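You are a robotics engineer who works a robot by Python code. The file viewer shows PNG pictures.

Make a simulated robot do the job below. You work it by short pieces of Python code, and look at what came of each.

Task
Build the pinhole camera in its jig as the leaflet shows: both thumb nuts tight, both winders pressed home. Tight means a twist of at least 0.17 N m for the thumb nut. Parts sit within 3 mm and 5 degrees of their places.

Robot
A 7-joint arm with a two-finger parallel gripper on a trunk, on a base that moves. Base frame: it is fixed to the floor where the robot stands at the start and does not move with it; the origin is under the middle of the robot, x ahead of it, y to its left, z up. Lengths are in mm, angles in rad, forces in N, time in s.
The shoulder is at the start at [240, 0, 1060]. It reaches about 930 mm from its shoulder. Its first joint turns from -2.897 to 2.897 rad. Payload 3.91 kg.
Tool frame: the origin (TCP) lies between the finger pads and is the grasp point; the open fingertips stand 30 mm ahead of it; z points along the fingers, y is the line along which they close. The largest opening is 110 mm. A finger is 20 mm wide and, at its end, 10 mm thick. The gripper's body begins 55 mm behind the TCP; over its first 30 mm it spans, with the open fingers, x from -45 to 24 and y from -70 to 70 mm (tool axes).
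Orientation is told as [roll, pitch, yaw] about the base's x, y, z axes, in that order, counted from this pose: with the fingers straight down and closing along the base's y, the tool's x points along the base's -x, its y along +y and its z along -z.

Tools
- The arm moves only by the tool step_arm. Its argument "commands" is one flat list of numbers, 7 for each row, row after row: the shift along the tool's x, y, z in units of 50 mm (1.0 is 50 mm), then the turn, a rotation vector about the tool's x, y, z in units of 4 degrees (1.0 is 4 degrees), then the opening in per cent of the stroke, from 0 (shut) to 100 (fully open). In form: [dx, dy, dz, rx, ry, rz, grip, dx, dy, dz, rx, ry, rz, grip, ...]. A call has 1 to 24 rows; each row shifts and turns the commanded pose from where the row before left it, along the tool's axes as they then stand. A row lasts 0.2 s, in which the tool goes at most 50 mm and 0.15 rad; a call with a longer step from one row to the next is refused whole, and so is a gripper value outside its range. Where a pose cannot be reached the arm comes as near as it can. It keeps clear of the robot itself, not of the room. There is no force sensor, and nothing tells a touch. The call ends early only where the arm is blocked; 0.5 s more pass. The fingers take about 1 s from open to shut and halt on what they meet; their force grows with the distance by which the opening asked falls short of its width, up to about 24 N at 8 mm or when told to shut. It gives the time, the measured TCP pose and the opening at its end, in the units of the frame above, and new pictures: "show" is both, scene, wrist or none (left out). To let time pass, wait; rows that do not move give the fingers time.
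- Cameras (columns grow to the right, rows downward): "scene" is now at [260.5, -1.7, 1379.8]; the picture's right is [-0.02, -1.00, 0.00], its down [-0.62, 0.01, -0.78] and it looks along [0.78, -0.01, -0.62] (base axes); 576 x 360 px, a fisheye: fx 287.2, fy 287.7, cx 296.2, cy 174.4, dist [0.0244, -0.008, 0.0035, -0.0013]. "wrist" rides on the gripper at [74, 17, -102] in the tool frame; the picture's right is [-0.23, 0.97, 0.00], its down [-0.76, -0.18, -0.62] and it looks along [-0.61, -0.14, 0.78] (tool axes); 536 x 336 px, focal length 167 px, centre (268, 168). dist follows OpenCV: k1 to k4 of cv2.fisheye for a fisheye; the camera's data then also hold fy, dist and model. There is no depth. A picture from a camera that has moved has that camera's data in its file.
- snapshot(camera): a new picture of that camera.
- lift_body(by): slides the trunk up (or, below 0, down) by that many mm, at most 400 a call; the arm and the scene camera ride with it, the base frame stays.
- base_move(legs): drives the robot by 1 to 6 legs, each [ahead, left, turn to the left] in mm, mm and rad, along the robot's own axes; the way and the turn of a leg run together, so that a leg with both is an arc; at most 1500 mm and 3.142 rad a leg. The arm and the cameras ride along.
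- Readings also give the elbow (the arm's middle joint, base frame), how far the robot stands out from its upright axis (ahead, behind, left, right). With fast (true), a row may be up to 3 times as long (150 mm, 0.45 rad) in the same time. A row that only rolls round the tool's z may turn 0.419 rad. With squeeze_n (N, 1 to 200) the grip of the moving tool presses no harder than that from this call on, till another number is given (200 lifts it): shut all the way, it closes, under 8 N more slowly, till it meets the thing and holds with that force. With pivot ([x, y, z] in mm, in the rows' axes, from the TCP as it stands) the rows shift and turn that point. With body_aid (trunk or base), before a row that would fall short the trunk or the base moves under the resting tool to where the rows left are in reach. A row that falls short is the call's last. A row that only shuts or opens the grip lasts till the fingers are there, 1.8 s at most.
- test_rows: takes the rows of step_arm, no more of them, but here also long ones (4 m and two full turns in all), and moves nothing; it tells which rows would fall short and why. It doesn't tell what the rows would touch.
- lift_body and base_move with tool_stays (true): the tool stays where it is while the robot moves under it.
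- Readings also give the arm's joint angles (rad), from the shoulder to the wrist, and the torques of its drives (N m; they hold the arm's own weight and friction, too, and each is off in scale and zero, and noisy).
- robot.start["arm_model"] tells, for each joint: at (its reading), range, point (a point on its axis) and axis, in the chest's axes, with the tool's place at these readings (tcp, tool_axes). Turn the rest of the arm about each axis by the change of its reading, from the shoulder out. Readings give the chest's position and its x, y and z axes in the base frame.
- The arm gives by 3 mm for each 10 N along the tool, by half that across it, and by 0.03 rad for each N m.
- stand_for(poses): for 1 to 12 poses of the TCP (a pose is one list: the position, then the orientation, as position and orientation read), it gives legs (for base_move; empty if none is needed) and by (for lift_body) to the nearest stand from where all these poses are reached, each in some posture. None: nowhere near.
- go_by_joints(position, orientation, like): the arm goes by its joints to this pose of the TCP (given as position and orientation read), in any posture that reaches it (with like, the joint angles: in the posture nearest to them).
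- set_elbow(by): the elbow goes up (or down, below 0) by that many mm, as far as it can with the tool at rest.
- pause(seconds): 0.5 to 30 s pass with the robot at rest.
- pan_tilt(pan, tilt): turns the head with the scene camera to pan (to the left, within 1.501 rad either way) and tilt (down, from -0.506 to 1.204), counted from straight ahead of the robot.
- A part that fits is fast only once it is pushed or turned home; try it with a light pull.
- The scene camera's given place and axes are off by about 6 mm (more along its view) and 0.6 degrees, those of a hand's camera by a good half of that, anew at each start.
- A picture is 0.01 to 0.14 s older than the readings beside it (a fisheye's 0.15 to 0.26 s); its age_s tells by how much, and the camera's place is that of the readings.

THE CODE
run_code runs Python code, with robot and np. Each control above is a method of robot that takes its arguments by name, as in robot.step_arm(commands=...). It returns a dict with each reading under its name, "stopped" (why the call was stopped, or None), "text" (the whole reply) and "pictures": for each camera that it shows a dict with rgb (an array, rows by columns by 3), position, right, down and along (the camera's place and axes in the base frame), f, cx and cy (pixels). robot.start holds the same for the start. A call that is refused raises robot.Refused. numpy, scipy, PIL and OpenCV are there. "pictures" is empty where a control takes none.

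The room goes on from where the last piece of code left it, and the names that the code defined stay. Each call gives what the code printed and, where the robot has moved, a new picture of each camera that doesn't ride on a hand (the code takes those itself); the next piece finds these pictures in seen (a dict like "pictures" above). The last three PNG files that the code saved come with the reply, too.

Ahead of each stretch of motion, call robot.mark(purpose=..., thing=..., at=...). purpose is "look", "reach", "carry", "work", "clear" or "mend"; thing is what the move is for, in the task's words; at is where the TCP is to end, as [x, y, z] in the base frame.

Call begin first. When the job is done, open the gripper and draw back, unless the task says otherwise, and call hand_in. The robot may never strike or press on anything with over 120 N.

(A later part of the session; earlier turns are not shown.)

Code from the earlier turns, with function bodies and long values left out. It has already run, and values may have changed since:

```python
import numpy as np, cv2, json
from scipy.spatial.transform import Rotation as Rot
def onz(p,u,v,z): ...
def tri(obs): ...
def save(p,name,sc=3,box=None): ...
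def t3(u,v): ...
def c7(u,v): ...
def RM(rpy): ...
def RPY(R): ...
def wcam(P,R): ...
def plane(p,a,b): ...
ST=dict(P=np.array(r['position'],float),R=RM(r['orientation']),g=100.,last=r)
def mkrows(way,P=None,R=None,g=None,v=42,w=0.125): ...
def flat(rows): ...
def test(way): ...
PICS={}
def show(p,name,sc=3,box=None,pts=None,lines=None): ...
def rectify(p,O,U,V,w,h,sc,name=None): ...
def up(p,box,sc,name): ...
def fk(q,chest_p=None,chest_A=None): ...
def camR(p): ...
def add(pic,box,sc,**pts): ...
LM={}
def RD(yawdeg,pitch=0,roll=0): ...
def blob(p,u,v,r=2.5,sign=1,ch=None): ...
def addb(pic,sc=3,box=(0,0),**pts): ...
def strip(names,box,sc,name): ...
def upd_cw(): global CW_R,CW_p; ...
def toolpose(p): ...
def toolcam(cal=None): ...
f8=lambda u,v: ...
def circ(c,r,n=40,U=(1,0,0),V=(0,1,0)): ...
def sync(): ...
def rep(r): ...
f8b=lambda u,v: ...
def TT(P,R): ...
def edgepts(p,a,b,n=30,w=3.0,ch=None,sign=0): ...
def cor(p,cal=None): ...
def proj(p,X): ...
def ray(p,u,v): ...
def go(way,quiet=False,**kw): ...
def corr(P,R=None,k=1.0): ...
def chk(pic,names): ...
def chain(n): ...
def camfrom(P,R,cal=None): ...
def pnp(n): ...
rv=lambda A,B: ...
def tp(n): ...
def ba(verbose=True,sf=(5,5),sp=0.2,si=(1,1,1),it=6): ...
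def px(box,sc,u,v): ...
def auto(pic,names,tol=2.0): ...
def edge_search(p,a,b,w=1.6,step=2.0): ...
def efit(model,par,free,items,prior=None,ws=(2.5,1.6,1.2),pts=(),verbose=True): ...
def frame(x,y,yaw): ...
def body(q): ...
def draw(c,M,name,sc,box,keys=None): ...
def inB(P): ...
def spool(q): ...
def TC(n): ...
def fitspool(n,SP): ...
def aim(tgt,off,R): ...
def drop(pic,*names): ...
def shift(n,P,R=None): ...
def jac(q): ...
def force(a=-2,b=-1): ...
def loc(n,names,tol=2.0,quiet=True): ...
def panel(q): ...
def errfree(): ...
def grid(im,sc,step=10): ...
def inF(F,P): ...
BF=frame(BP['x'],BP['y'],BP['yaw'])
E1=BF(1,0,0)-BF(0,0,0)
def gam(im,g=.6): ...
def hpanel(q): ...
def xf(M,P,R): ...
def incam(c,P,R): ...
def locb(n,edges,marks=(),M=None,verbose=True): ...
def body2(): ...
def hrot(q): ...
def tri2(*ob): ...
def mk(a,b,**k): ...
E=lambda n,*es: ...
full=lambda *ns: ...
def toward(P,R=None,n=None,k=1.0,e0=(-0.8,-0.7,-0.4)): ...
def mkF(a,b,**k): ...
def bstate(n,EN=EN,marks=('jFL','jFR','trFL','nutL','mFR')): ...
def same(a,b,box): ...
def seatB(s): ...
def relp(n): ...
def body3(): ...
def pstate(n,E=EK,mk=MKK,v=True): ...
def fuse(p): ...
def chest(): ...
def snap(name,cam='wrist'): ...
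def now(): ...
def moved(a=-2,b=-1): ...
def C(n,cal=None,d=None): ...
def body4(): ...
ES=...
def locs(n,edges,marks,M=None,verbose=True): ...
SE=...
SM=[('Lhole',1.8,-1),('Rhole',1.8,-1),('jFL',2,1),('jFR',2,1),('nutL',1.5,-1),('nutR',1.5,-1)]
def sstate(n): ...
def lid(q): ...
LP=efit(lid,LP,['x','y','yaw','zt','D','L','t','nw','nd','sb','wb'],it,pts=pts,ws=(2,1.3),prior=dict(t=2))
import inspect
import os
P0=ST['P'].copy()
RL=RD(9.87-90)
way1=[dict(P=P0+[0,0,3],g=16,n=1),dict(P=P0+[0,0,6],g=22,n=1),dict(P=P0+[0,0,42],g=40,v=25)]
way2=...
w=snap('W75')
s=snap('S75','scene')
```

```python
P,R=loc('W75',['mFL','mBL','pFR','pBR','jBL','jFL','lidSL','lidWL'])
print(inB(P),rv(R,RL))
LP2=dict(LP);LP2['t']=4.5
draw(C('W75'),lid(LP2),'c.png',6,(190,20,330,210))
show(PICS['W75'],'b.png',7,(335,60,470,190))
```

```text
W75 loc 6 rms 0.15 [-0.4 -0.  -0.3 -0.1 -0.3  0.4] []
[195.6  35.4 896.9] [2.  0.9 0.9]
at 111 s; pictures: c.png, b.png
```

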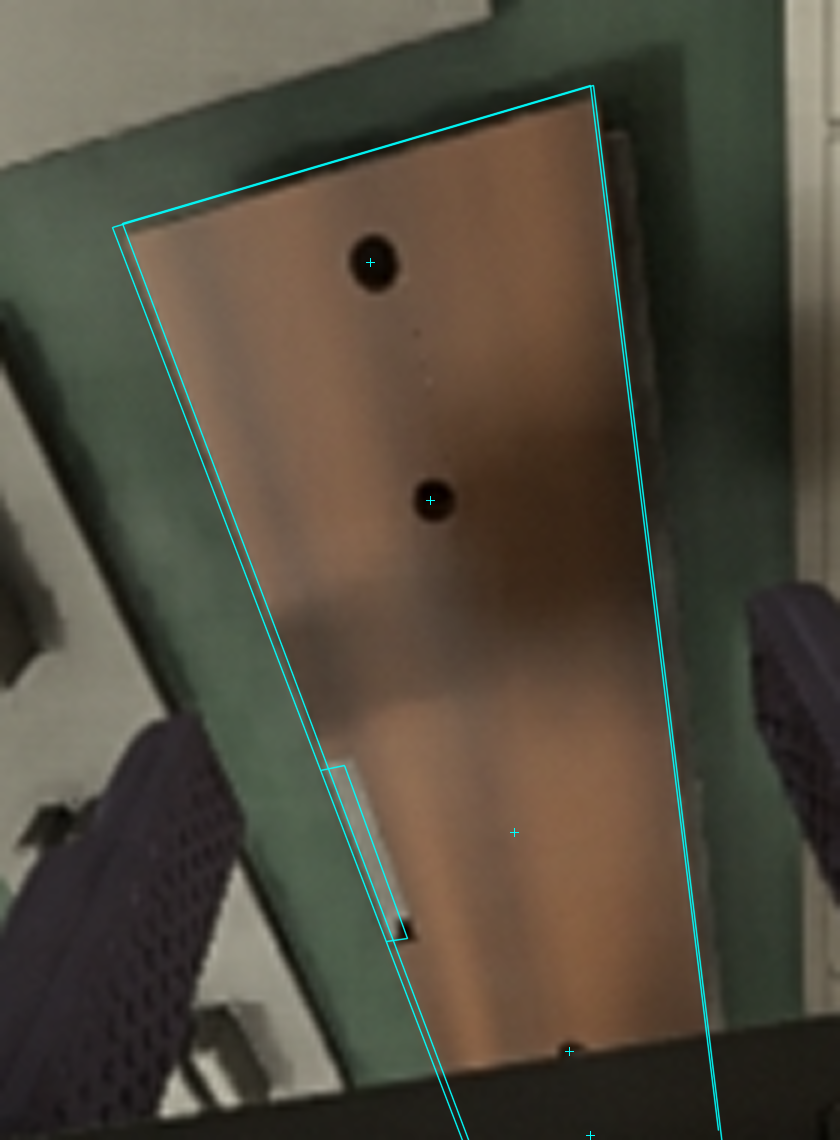

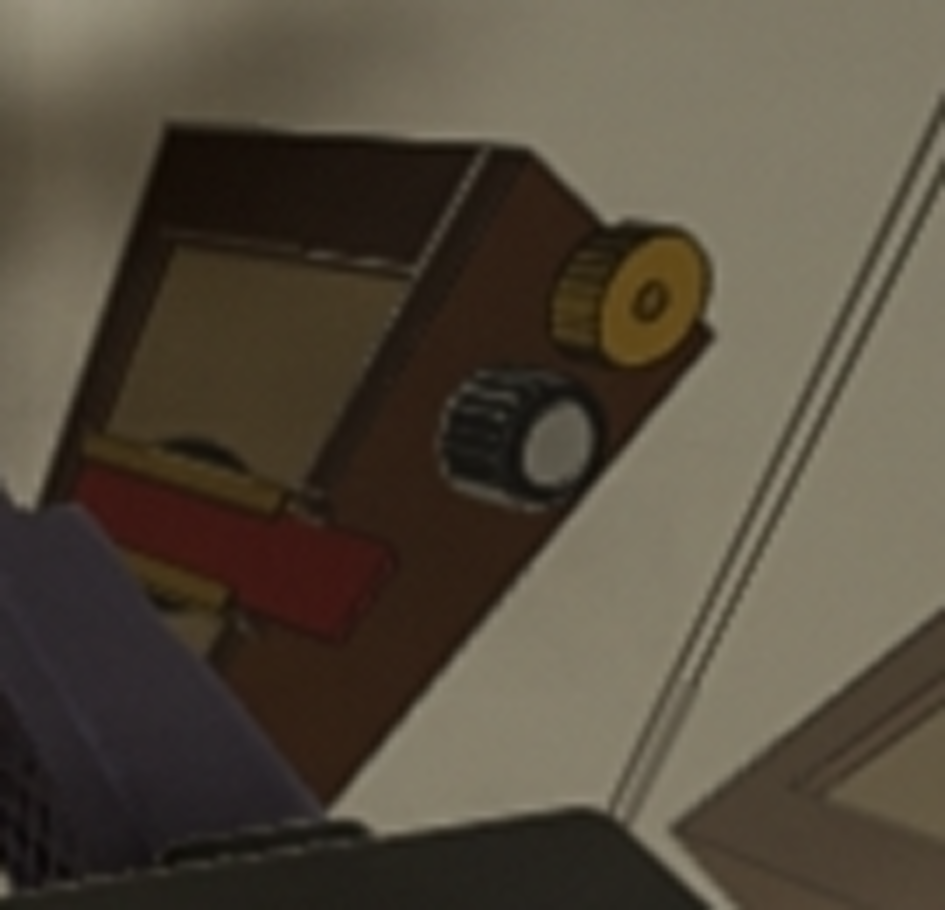

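```python
c=C('W75');p=PICS['W75']
LP2=dict(LP);LP2.update(t=5,D=29.3,L=99.8,zt=846.5,nd=24.6,nw=21.5)
M=lid(LP2)
pts=[(c,k,blob(p,*proj(c,M[k]),5,-1),.2) for k in('SL','WL')]
print([q[2] for q in pts],[proj(c,M[k]) for k in ('SL','WL')])
LP2=efit(lid,LP2,['x','y','yaw','zt','D','L','nd'],[(c,'left',.1,.9),(c,'back',.02,.3),(c,'back',.45,.7),(c,'front',.03,.3),(c,'frontlow',.03,.3)][:4]+[(c,'notch',.1,.8)],prior=dict(zt=.4,yaw=.3),pts=pts,ws=(1.5,1.0))
print(inB([LP2['x'],LP2['y'],LP2['zt']]))
draw(c,lid(LP2),'c.png',10,(200,25,310,120))
show(PICS['S75'],'a.png',9,(250,195,345,240))
```

```text
[(np.float64(251.93985538939046), np.float64(63.37808327888525)), (np.float64(262.0558532563891), np.float64(102.90065952184666))] [array([251.3,  63.2]), array([261.3, 102.8])]
{'x': (976.35, 0.14), 'y': (-2.31, 0.12), 'yaw': (9.87, 0.1), 'zt': (846.5, 0.37), 'D': (29.3, 0.11), 'L': (99.65, 0.15), 'nd': (24.19, 0.22)}
[] []
[194.9   0.3 846.5]
at 111 s; pictures: c.png, a.png
```

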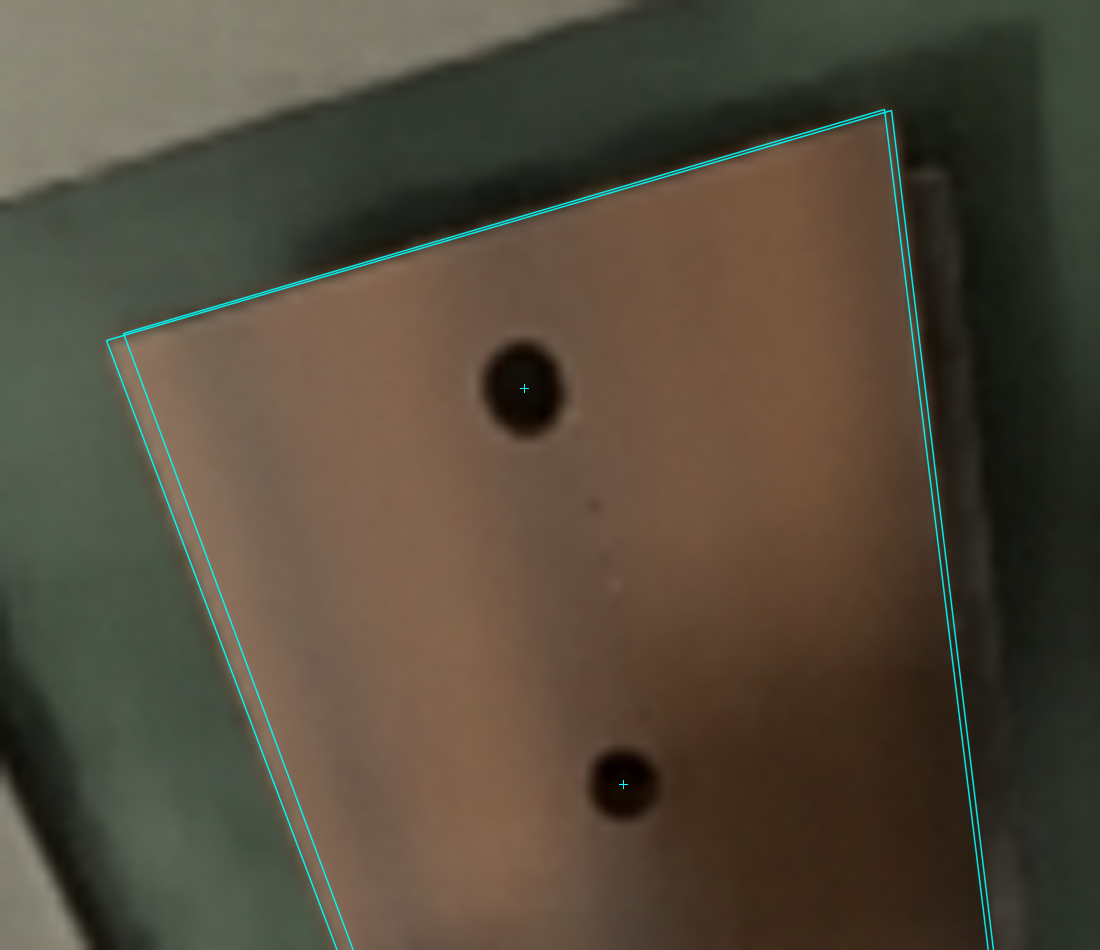

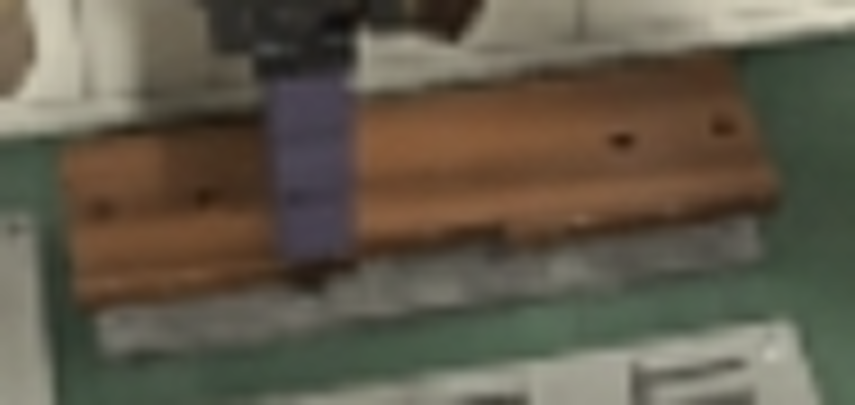

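```python
tp('W74');c=C('W74')
M=lid(LP2)
M['f1']=(BF(165.6,25,827.5),BF(165.6,45,827.5));M['f2']=(BF(165.6,25,837),BF(165.6,45,837))
M['f3']=(BF(175,-100,827.5),BF(175,100,827.5))
draw(c,M,'c.png',9,(400,0,510,150))
show(gam(PICS['W74'],0.6) if 'gam' in globals() else PICS['W74'],'b.png',9,(400,0,510,150))
```

```text
Traceback (most recent call last):
  File "code95", line 6, in <module>
    show(gam(PICS['W74'],0.6) if 'gam' in globals() else PICS['W74'],'b.png',9,(400,0,510,150))
         ~~~^^^^^^^^^^^^^^^^^
  File "code43", line 10, in gam
    def gam(im,g=.6): return (255*(im/255.)**g).astype(np.uint8)
                                   ~~^~~~~
TypeError: unsupported operand type(s) for /: 'dict' and 'float'
at 111 s; pictures: c.png
```

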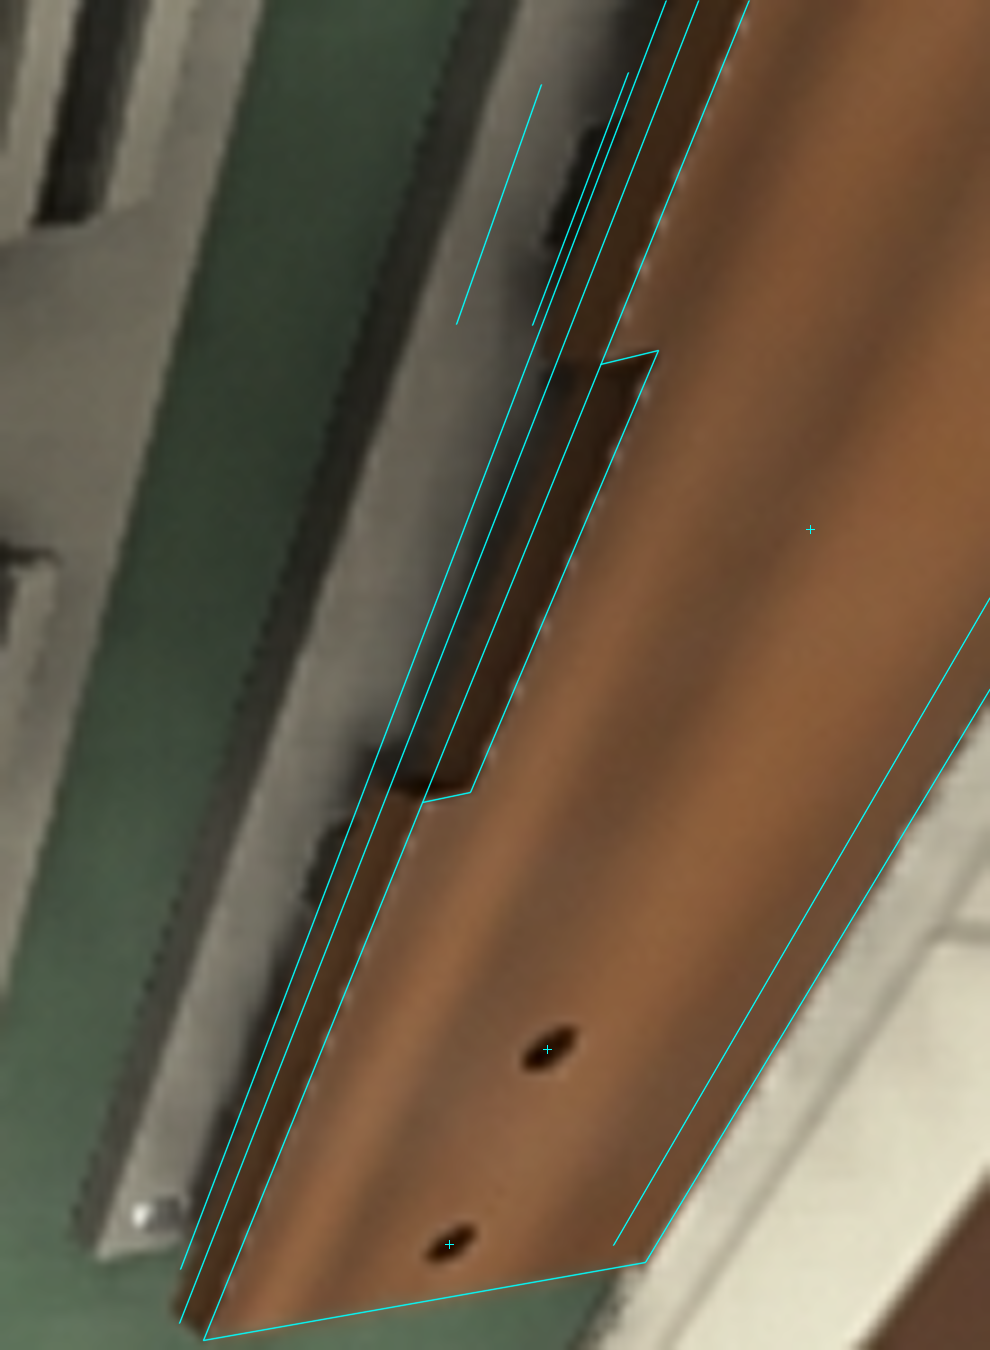

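```python
LP2['t']=8
tg=BF(194.9,36,864.5)
d=shift('W75',tg,RL)
print(d['P']-tg, rv(d['R'],RL))
robot.mark(purpose='reach',thing='lid',at=tg.tolist())
go([dict(P=d['P']+[0,0,8],R=d['R'],g=66,v=16),dict(P=d['P']+[0,0,-0.3],g=64,v=8)])
snap('W76');P,R=loc('W76',['mFL','mBL','pFR','pBR','jBL','jFL','lidSL','lidWL']);print(inB(P),rv(R,RL))
draw(C('W76'),lid(LP2),'c.png',5,(160,0,380,220))
```

```text
[0.1 0.2 1.9] [-2.  -0.9 -0.9]
t 112.3 pos [970.2  33.1 863.8] err [-0.   0.1 -2.3] rot err [3.4 2.7 0.8] gap 70.9 
   q [0.822, 1.691, -1.655, 1.765, -1.466, 1.466, -0.806] tau [-0.37, 17.02, 9.01, -0.97, -0.09, -0.01, 0.05]
W76 loc 6 rms 0.21 [-0.1  0.1  0.   0.  -0.5  0.1] []
[194.9  36.3 863.8] [1.5 1.4 0. ]
at 112 s; pictures: scene, c.png
```

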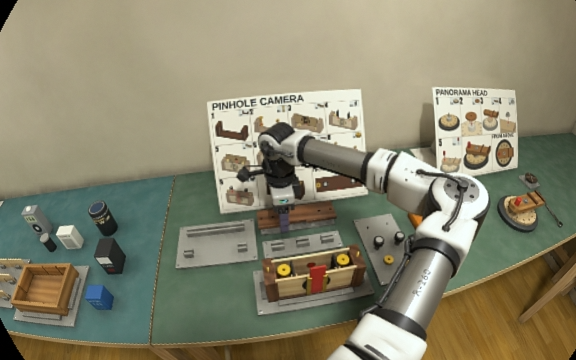

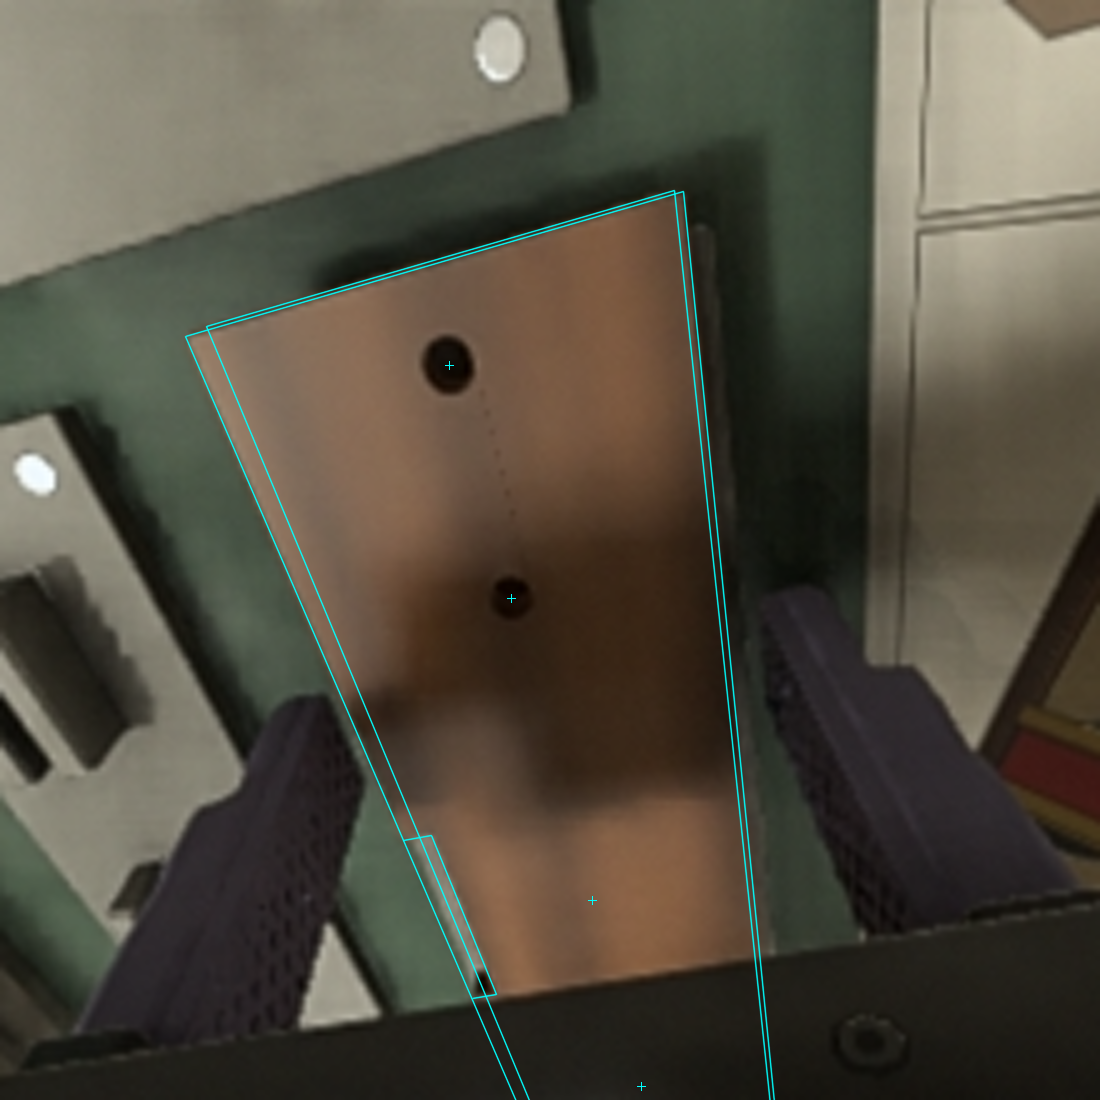

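```python
robot.mark(purpose='reach',thing='lid',at=tg.tolist())
r=go([dict(g=0,n=1)])
snap('W77');P,R=loc('W77',['mFL','mBL','pFR','pBR','jBL','jFL']);print(inB(P),rv(R,RL))
def hlid(q):
    # lid in the tool frame
    Q=dict(LP2);Q.update(x=0,y=0,zt=0,yaw=0,ra=0,rb=0);M=lid(Q)
    R0=RL.T@Rot.from_euler('z',9.87,degrees=True).as_matrix()
    Rr=Rot.from_rotvec(np.array([q['a'],q['b'],q['c']])/1000).as_matrix()@R0
    g=np.array([0,36.,0])
    return xf(M,np.array([q['x'],q['y'],q['z']])-Rr@g,Rr)
def fitlid(n,q0,prior=None,ws=(1.8,1.2)):
    tc=TC(n);M=hlid(q0);p=PICS[n]
    pts=[(tc,k,blob(p,*proj(tc,M[k]),rr,-1),.2) for k,rr in(('SL',6.5),('WL',5))]
    return efit(hlid,q0,list('xyzabc'),[(tc,'left',.1,.9),(tc,'back',.02,.24),(tc,'back',.45,.55),(tc,'front',.03,.24),(tc,'notch',.1,.7)],prior=prior or dict(x=1,y=1,z=1,a=10,b=10,c=5),pts=pts,ws=ws)
HL=fitlid('W77',dict(x=0,y=0,z=17.3,a=0,b=0,c=0))
draw(TC('W77'),hlid(HL),'c.png',5,(160,0,380,220))
```

```text
t 113.5 pos [970.1  33.6 863.9] err [-0.2  0.5 -2.2] rot err [1.3 2.7 1.2] gap 58.1 
   q [0.82, 1.693, -1.656, 1.765, -1.466, 1.466, -0.805] tau [-0.62, 16.99, 8.81, -1.07, -0.11, -0.06, 0.04]
W77 loc 4 rms 0.21 [-0.  -0.3 -0.3 -0.  -0.5  0.3] []
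[194.8  36.4 863.6] [-0.7  1.3  0.6]
{'x': (-0.06, 0.07), 'y': (-0.08, 0.07), 'z': (17.74, 0.24), 'a': (0.35, 8.26), 'b': (2.95, 5.37), 'c': (1.28, 1.39)}
[] []
at 114 s; pictures: scene, c.png
```

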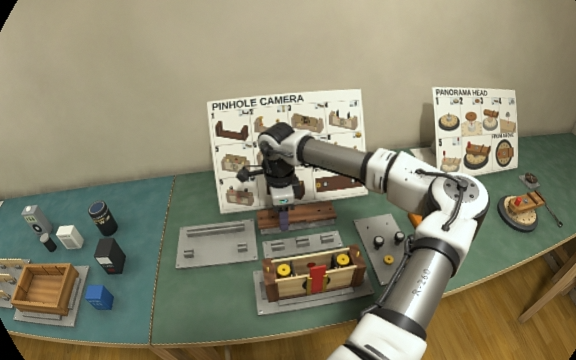

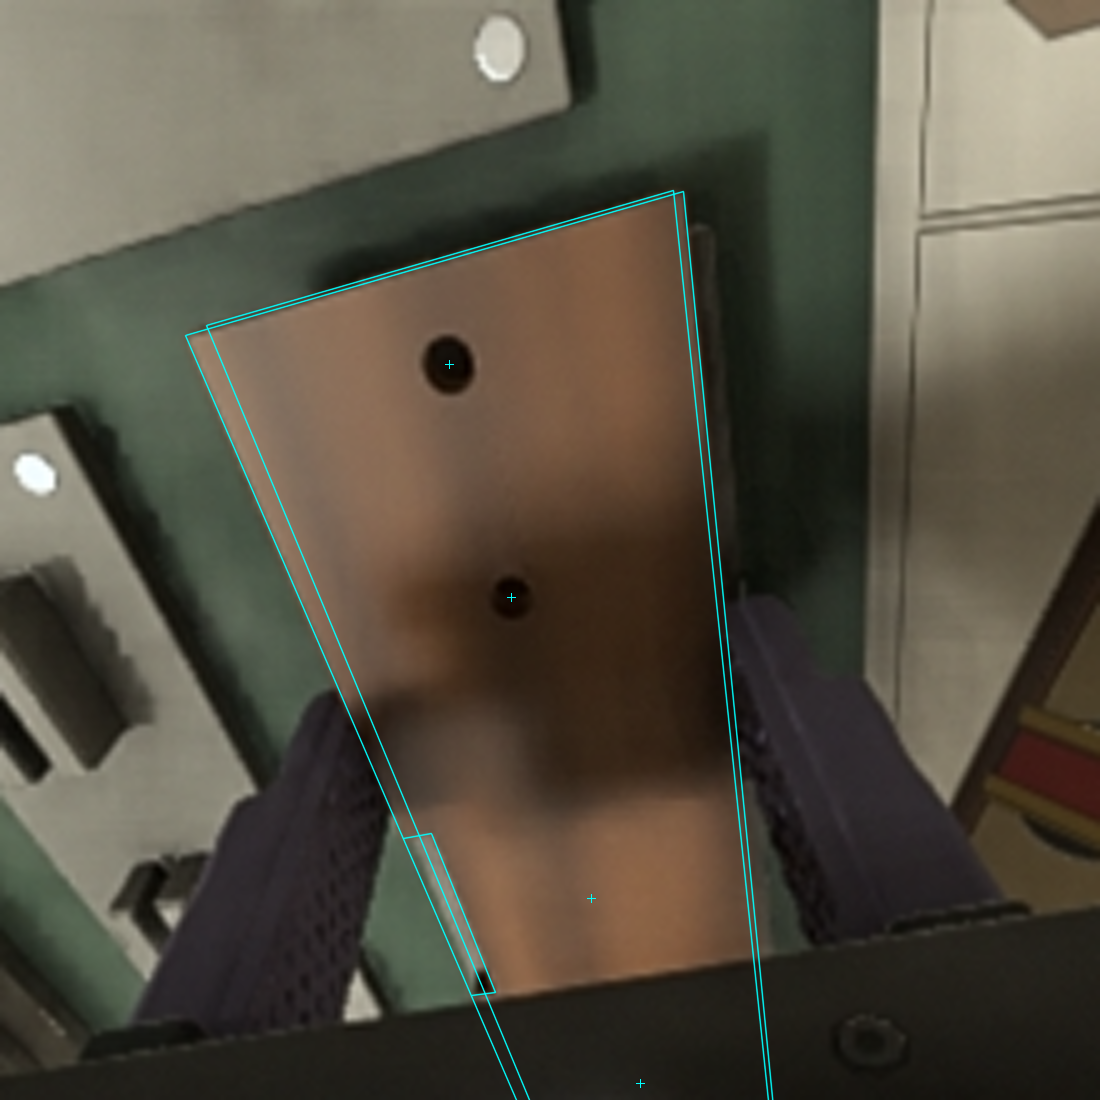

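```python
P0=ST['P'].copy()
hov=BF(0.5,36,963.5)+[0.6,0.7,1.0]
way=[dict(P=P0+[0,0,8],v=8),dict(P=P0+[0,0,30],v=22),dict(P=BF(165,36,940),v=35),dict(P=BF(110,36,972),v=40),dict(P=BF(20,36,974),v=40),dict(P=hov,v=14)]
print(test(way))
robot.mark(purpose='carry',thing='lid',at=BF(0,36,931.7).tolist())
go(way)
snap('W78');snap('S78','scene');P,R=loc('W78',['mFL','mBL','pFR','pBR','jBL','jFL']);print(inB(P),rv(R,RL))
HL2=fitlid('W78',HL,prior=dict(x=1,y=1,z=1,a=10,b=20,c=5))
M=body4();M.update({'l'+k:v for k,v in xf(hlid(HL2),P,R).items()})
show(PICS['W78'],'b.png',2.5)
show(PICS['S78'],'a.png',6,(240,190,400,320))
```

```text
11 rows every row is in reach
None
t 116.2 pos [779.4   0.7 962.7] err [ 0.1  0.4 -1.8] rot err [ 1.1  2.8 -0.2] gap 58.1 
   q [1.248, 1.829, -1.328, 2.368, -1.218, 1.552, -0.588] tau [-0.61, 11.25, 6.82, -3.15, -0.04, 0.09, 0.0]
W78 loc 4 rms 0.29 [ 0.1  0.4  0.9  0.3 -0.3  1.4] [('jBL', [-0.3, 0.6])]
[  1.6  37.3 963.7] [-0.6  1.6  0.3]
{'x': (-0.21, 0.06), 'y': (0.02, 0.07), 'z': (17.58, 0.26), 'a': (-0.87, 8.41), 'b': (-2.84, 6.6), 'c': (-1.17, 1.5)}
[] []
at 116 s; pictures: scene, b.png, a.png
```

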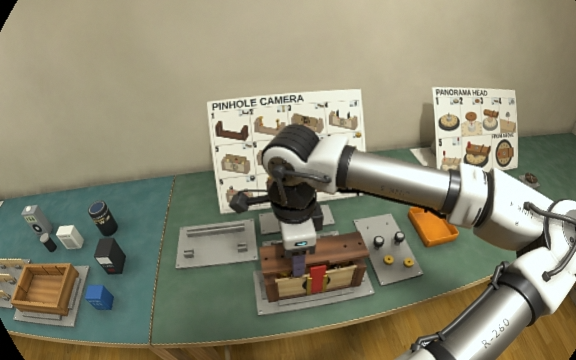

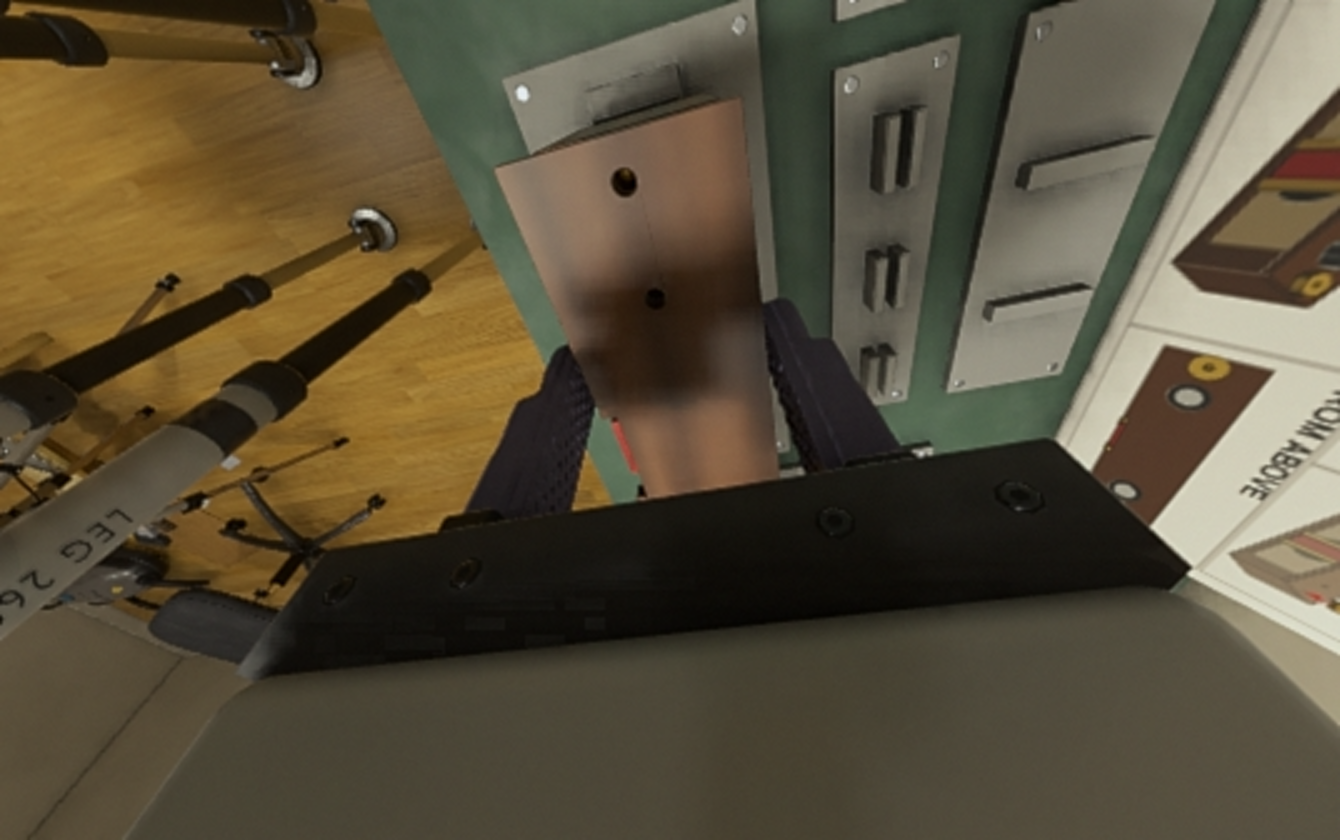

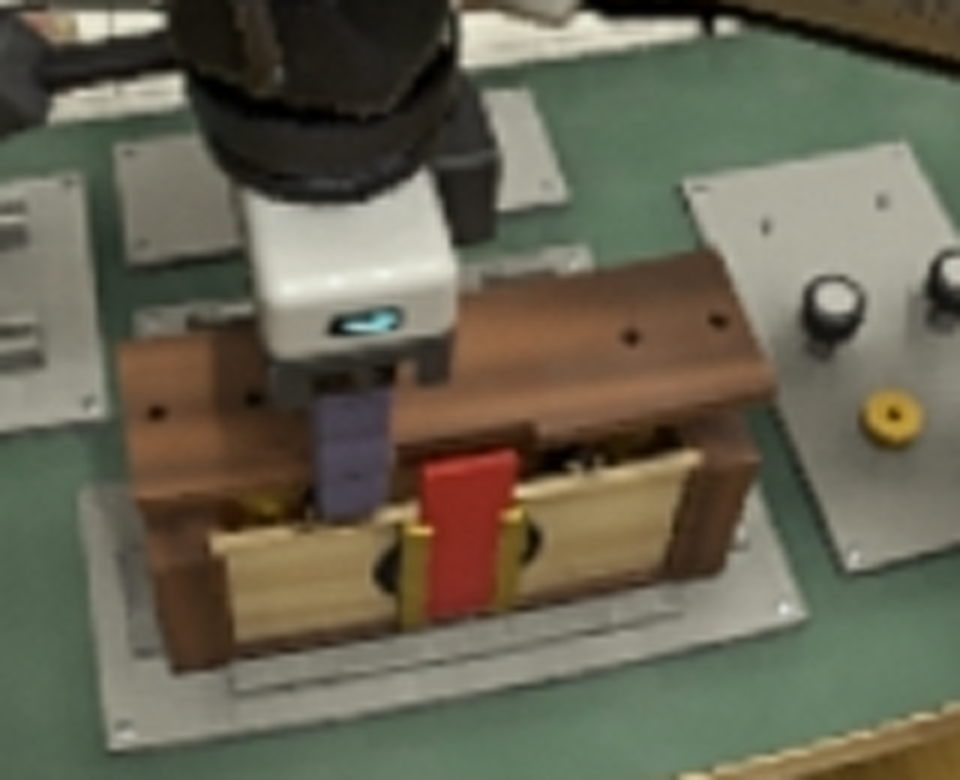

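```python
print(SE,SM); print(ES)
ML=xf(hlid(HL2),P,R)
for k in('SL','SR','WL','WR','c'):print(k,inB(ML[k]))
M=body4()
draw(C('W78'),{**{k:M[k] for k in M if not k.startswith('k')}},'b.png',9,(190,15,320,110))
```

```text
[('Louter', 0.1, 0.9), ('LFvo', 0.2, 0.9), ('RFvo', 0.2, 0.9), ('Router', 0.1, 0.9), ('LBside', 0.2, 0.9), ('RBside', 0.3, 0.9), ('ktopB', 0.05, 0.4), ('ktopB', 0.75, 0.95)] [('Lhole', 1.8, -1), ('Rhole', 1.8, -1), ('jFL', 2, 1), ('jFR', 2, 1), ('nutL', 1.5, -1), ('nutR', 1.5, -1)]
[('LFside', 0.05, 0.8), ('LBside', 0.05, 0.45), ('Linner', 0.2, 0.8), ('Router', 0.45, 0.95), ('RBside', 0.3, 0.9), ('ftopF', 0.06, 0.3), ('ftopB', 0.03, 0.2), ('ktopF', 0.05, 0.95), ('ktopB', 0.05, 0.9), ('Lsp0', 0, 1), ('Lsp3', 0, 1), ('Lsp6', 0, 1), ('Lsp9', 0, 1), ('Lsp12', 0, 1), ('Lsp15', 0, 1), ('Lsp18', 0, 1), ('Lsp21', 0, 1), ('Rsp0', 0, 1), ('Rsp4', 0, 1), ('Rsp8', 0, 1), ('Rsp12', 0, 1), ('Rsp16', 0, 1), ('Rsp20', 0, 1)]
SL [  1.5  90.8 945.9]
SR [  1.8 -88.6 946.5]
WL [  1.5  60.9 946. ]
WR [  1.7 -58.7 946.4]
c [  1.6   1.1 946.2]
at 116 s; pictures: b.png
```

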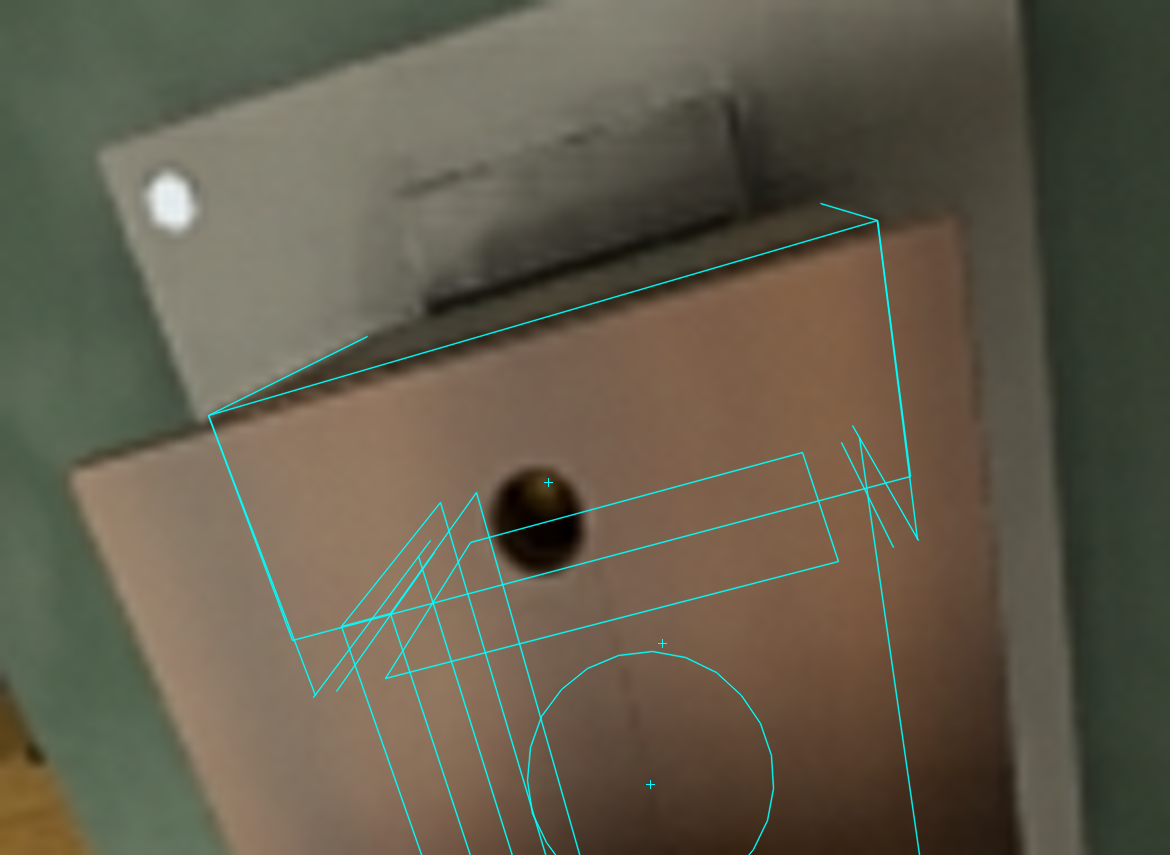

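```python
SE2=[('LFvo',.2,.9),('RFvo',.2,.9)];SM2=[('jFL',2,1),('jFR',2,1),('nutL',1.5,-1),('nutR',1.5,-1),('wiL',3,1),('wiR',3,1)]
cs=locs('S78',SE2,SM2)
for k in('SL','WL','WR','SR'):
    q=proj(cs,ML[k]);o=np.array(blob(PICS['S78'],*q,1.8,-1));print(k,q,o-q,inB(onz(cs,*o,ML[k][2])) if True else '')
draw(cs,ML,'a.png',8,(250,220,380,310))
```

```text
{'x': (-0.3, 0.62), 'y': (0.75, 0.26), 'z': (-0.32, 1.29), 'a': (-6.36, 4.76), 'b': (-0.6, 5.46), 'c': (0.25, 2.4)}
[] []
SL [265.1 259.3] [ 0.7 -0.9] [  3.3  89.3 945.9]
WL [281.3 256.9] [ 0.6 -0.8] [  3.1  59.6 946. ]
WR [344.1 246.1] [ 0.7 -0.3] [  2.  -60.3 946.4]
SR [358.9 243.2] [ 0.3 -0. ] [  1.7 -89.2 946.5]
at 116 s; pictures: a.png
```

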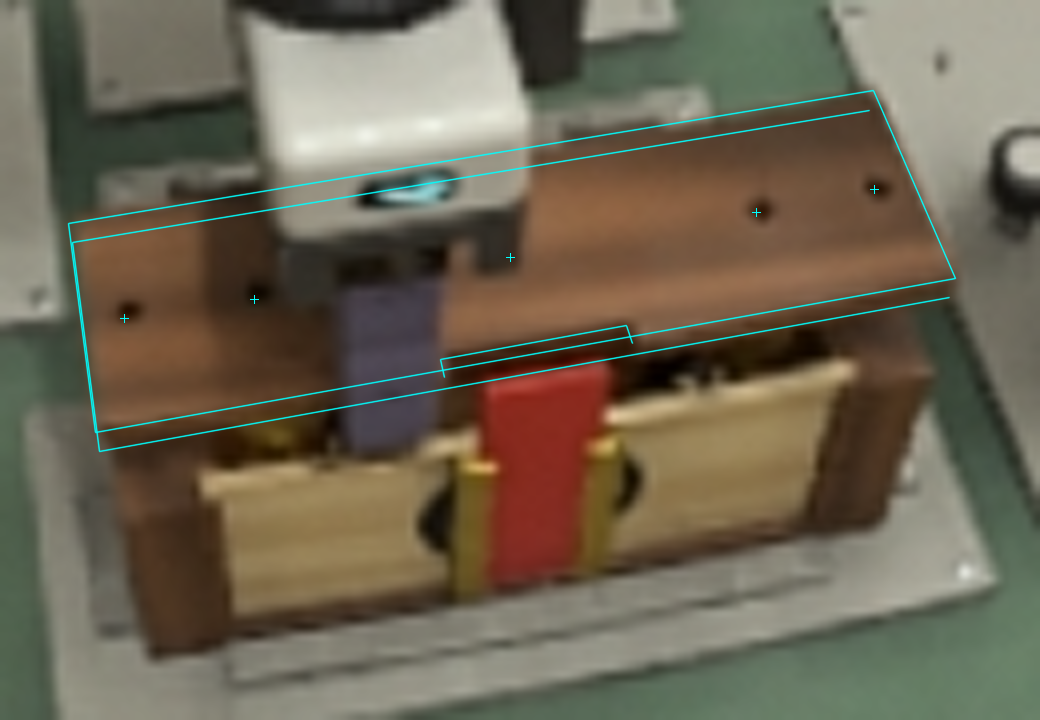

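```python
robot.mark(purpose='carry',thing='lid',at=BF(0,36,931.7).tolist())
d1=shift('W78',BF(0.9,36.5,955));d2=shift('W78',BF(-0.1,36.2,948))
go([dict(P=d1['P'],v=9),dict(P=d2['P'],v=7)]);moved()
snap('W79');snap('S79','scene');P,R=loc('W79',['mFL','mBL','pFR','pBR','jBL','jFL']);print(inB(P),rv(R,RL))
HL2=fitlid('W79',HL2,prior=dict(x=1,y=1,z=1,a=10,b=20,c=5))
ML=xf(hlid(HL2),P,R)
for k in('SL','SR'):print(k,inB(ML[k]))
cs=locs('S79',SE2,SM2)
for k in('SL','WL','WR','SR'):
    q=proj(cs,ML[k]);o=np.array(blob(PICS['S79'],*q,1.8,-1));print(k,q,o-q,inB(onz(cs,*o,ML[k][2])) if True else '')
M=body4()
draw(C('W79'),{k:M[k] for k in M if k in('Louter','LFside','LBside','LFvo') or not isinstance(M[k],tuple)},'b.png',9,(190,15,320,110))
show(PICS['S79'],'a.png',8,(250,220,380,310))
```

```text
t 117.1 pos [778.5  -0.1 946.4] err [ 0.7  1.  -2.4] rot err [1.5 1.9 0.4] gap 58.1 
   q [1.25, 1.812, -1.37, 2.386, -1.26, 1.531, -0.583] tau [-0.68, 11.43, 7.15, -2.43, -0.15, -0.06, 0.03]
   asked [ -1.7  -1.1 -15.7] went [ -1.   -0.6 -16.3] force [-1.6  1.  -0.1] [-0.07, -0.5, -0.03]
W79 loc 4 rms 0.13 [-0.1 -0.2  0.4  0.  -0.   0.9] []
[  0.3  36.2 946.9] [-0.5  1.   0.4]
{'x': (-0.15, 0.07), 'y': (0.02, 0.07), 'z': (17.25, 0.26), 'a': (-1.17, 8.41), 'b': (-10.82, 6.25), 'c': (-1.65, 1.46)}
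[] [('SL', [0.0, -0.7])]
SL [  0.1  89.7 929. ]
SR [  0.6 -89.6 931. ]
{'x': (-0.45, 0.59), 'y': (0.61, 0.25), 'z': (0.16, 1.16), 'a': (-4.96, 4.44), 'b': (0.43, 5.48), 'c': (0.01, 2.39)}
[] []
SL [266.6 264.7] [ 0.4 -1.3] [  2.8  88.7 929. ]
WL [282.4 262.2] [ 0.5 -1. ] [  2.2  58.6 929.4]
WR [344.  251.2] [ 0.3 -0.3] [  0.9 -60.6 930.7]
SR [358.5 248.2] [ 0.3 -0.1] [  0.6 -90.3 931. ]
at 117 s; pictures: scene, b.png, a.png
```

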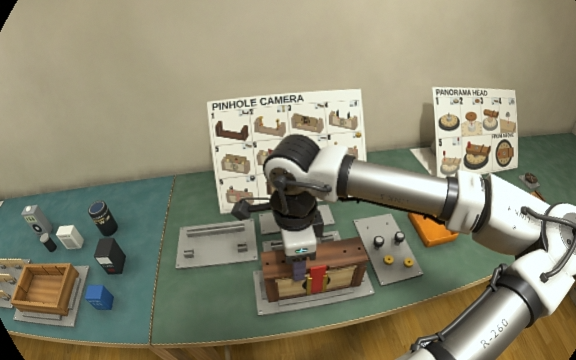

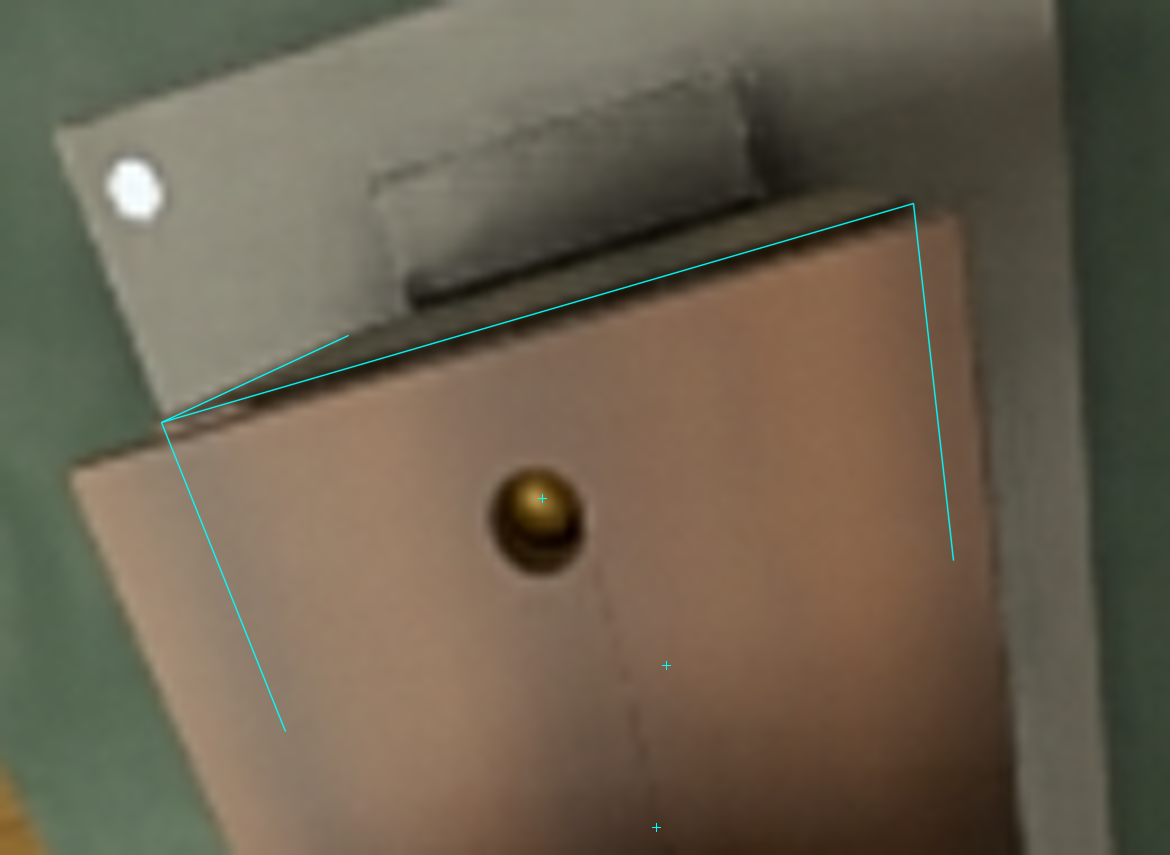

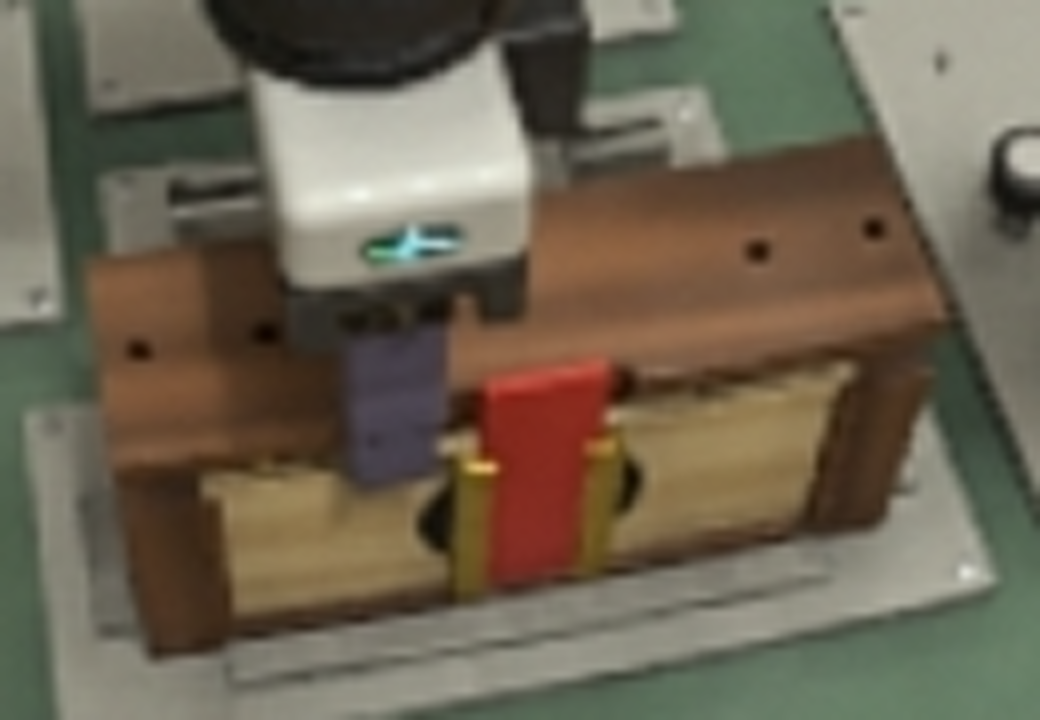

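```python
robot.mark(purpose='carry',thing='lid',at=BF(0,36,931.7).tolist())
go([dict(P=ST['P']+[0,0,-8]-0.3*E1,v=4)]);moved()
snap('W80');snap('S80','scene');P,R=loc('W80',['mFL','mBL','pFR','pBR','jBL','jFL']);print(inB(P),rv(R,RL))
tc=TC('W80')
HL3=efit(hlid,HL2,list('xyzabc'),[(tc,'left',.1,.9),(tc,'back',.02,.24),(tc,'back',.45,.55),(tc,'front',.03,.24),(tc,'notch',.1,.7)],prior=dict(x=1,y=1,z=1,a=10,b=20,c=5),ws=(1.8,1.2))
ML=xf(hlid(HL2),P,R)
cs=locs('S80',SE2,SM2)
for k in('SL','WL','WR','SR'):
    q=proj(cs,ML[k]);o=np.array(blob(PICS['S80'],*q,1.8,-1));print(k,q,o-q,inB(onz(cs,*o,ML[k][2])) if True else '')
show(PICS['W80'],'b.png',9,(190,15,320,110))
show(PICS['S80'],'a.png',8,(250,220,380,310))
```

```text
t 118.0 pos [777.4  -0.3 939.4] err [-0.1  0.8 -1.5] rot err [1.1 2.7 0.3] gap 58.1 
   q [1.25, 1.805, -1.389, 2.395, -1.278, 1.522, -0.579] tau [-0.93, 11.2, 6.77, -2.39, -0.21, -0.08, 0.08]
   asked [-0.3 -0.  -8. ] went [-1.2 -0.  -7.1] force [ 0.6  0.5 -1.5] [-0.12, 0.04, -0.05]
W80 loc 3 rms 0.40 [ 0.2  0.1  0.5  0.1 -0.2  0.8] [('mFL', [0.6, -0.6])]
[ -0.5  36.4 939.8] [-0.7  1.6  0.2]
{'x': (-0.19, 0.07), 'y': (-0.0, 0.08), 'z': (17.37, 0.28), 'a': (-1.27, 9.88), 'b': (-10.58, 6.15), 'c': (-1.48, 1.5)}
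[] []
{'x': (-0.52, 0.6), 'y': (0.82, 0.26), 'z': (0.18, 1.16), 'a': (-5.32, 4.55), 'b': (0.07, 5.42), 'c': (-0.2, 2.42)}
[] []
SL [266.8 267.1] [ 0.1 -1.6] [  2.8  89.2 922. ]
WL [282.5 264.6] [ 0.6 -0.7] [  0.8  58.7 922.3]
WR [343.5 253.7] [ 0.4 -0.1] [ -0.3 -60.5 923.7]
SR [357.9 250.7] [ 0.8 -0.4] [  0.4 -91.3 924. ]
at 118 s; pictures: scene, b.png, a.png
```

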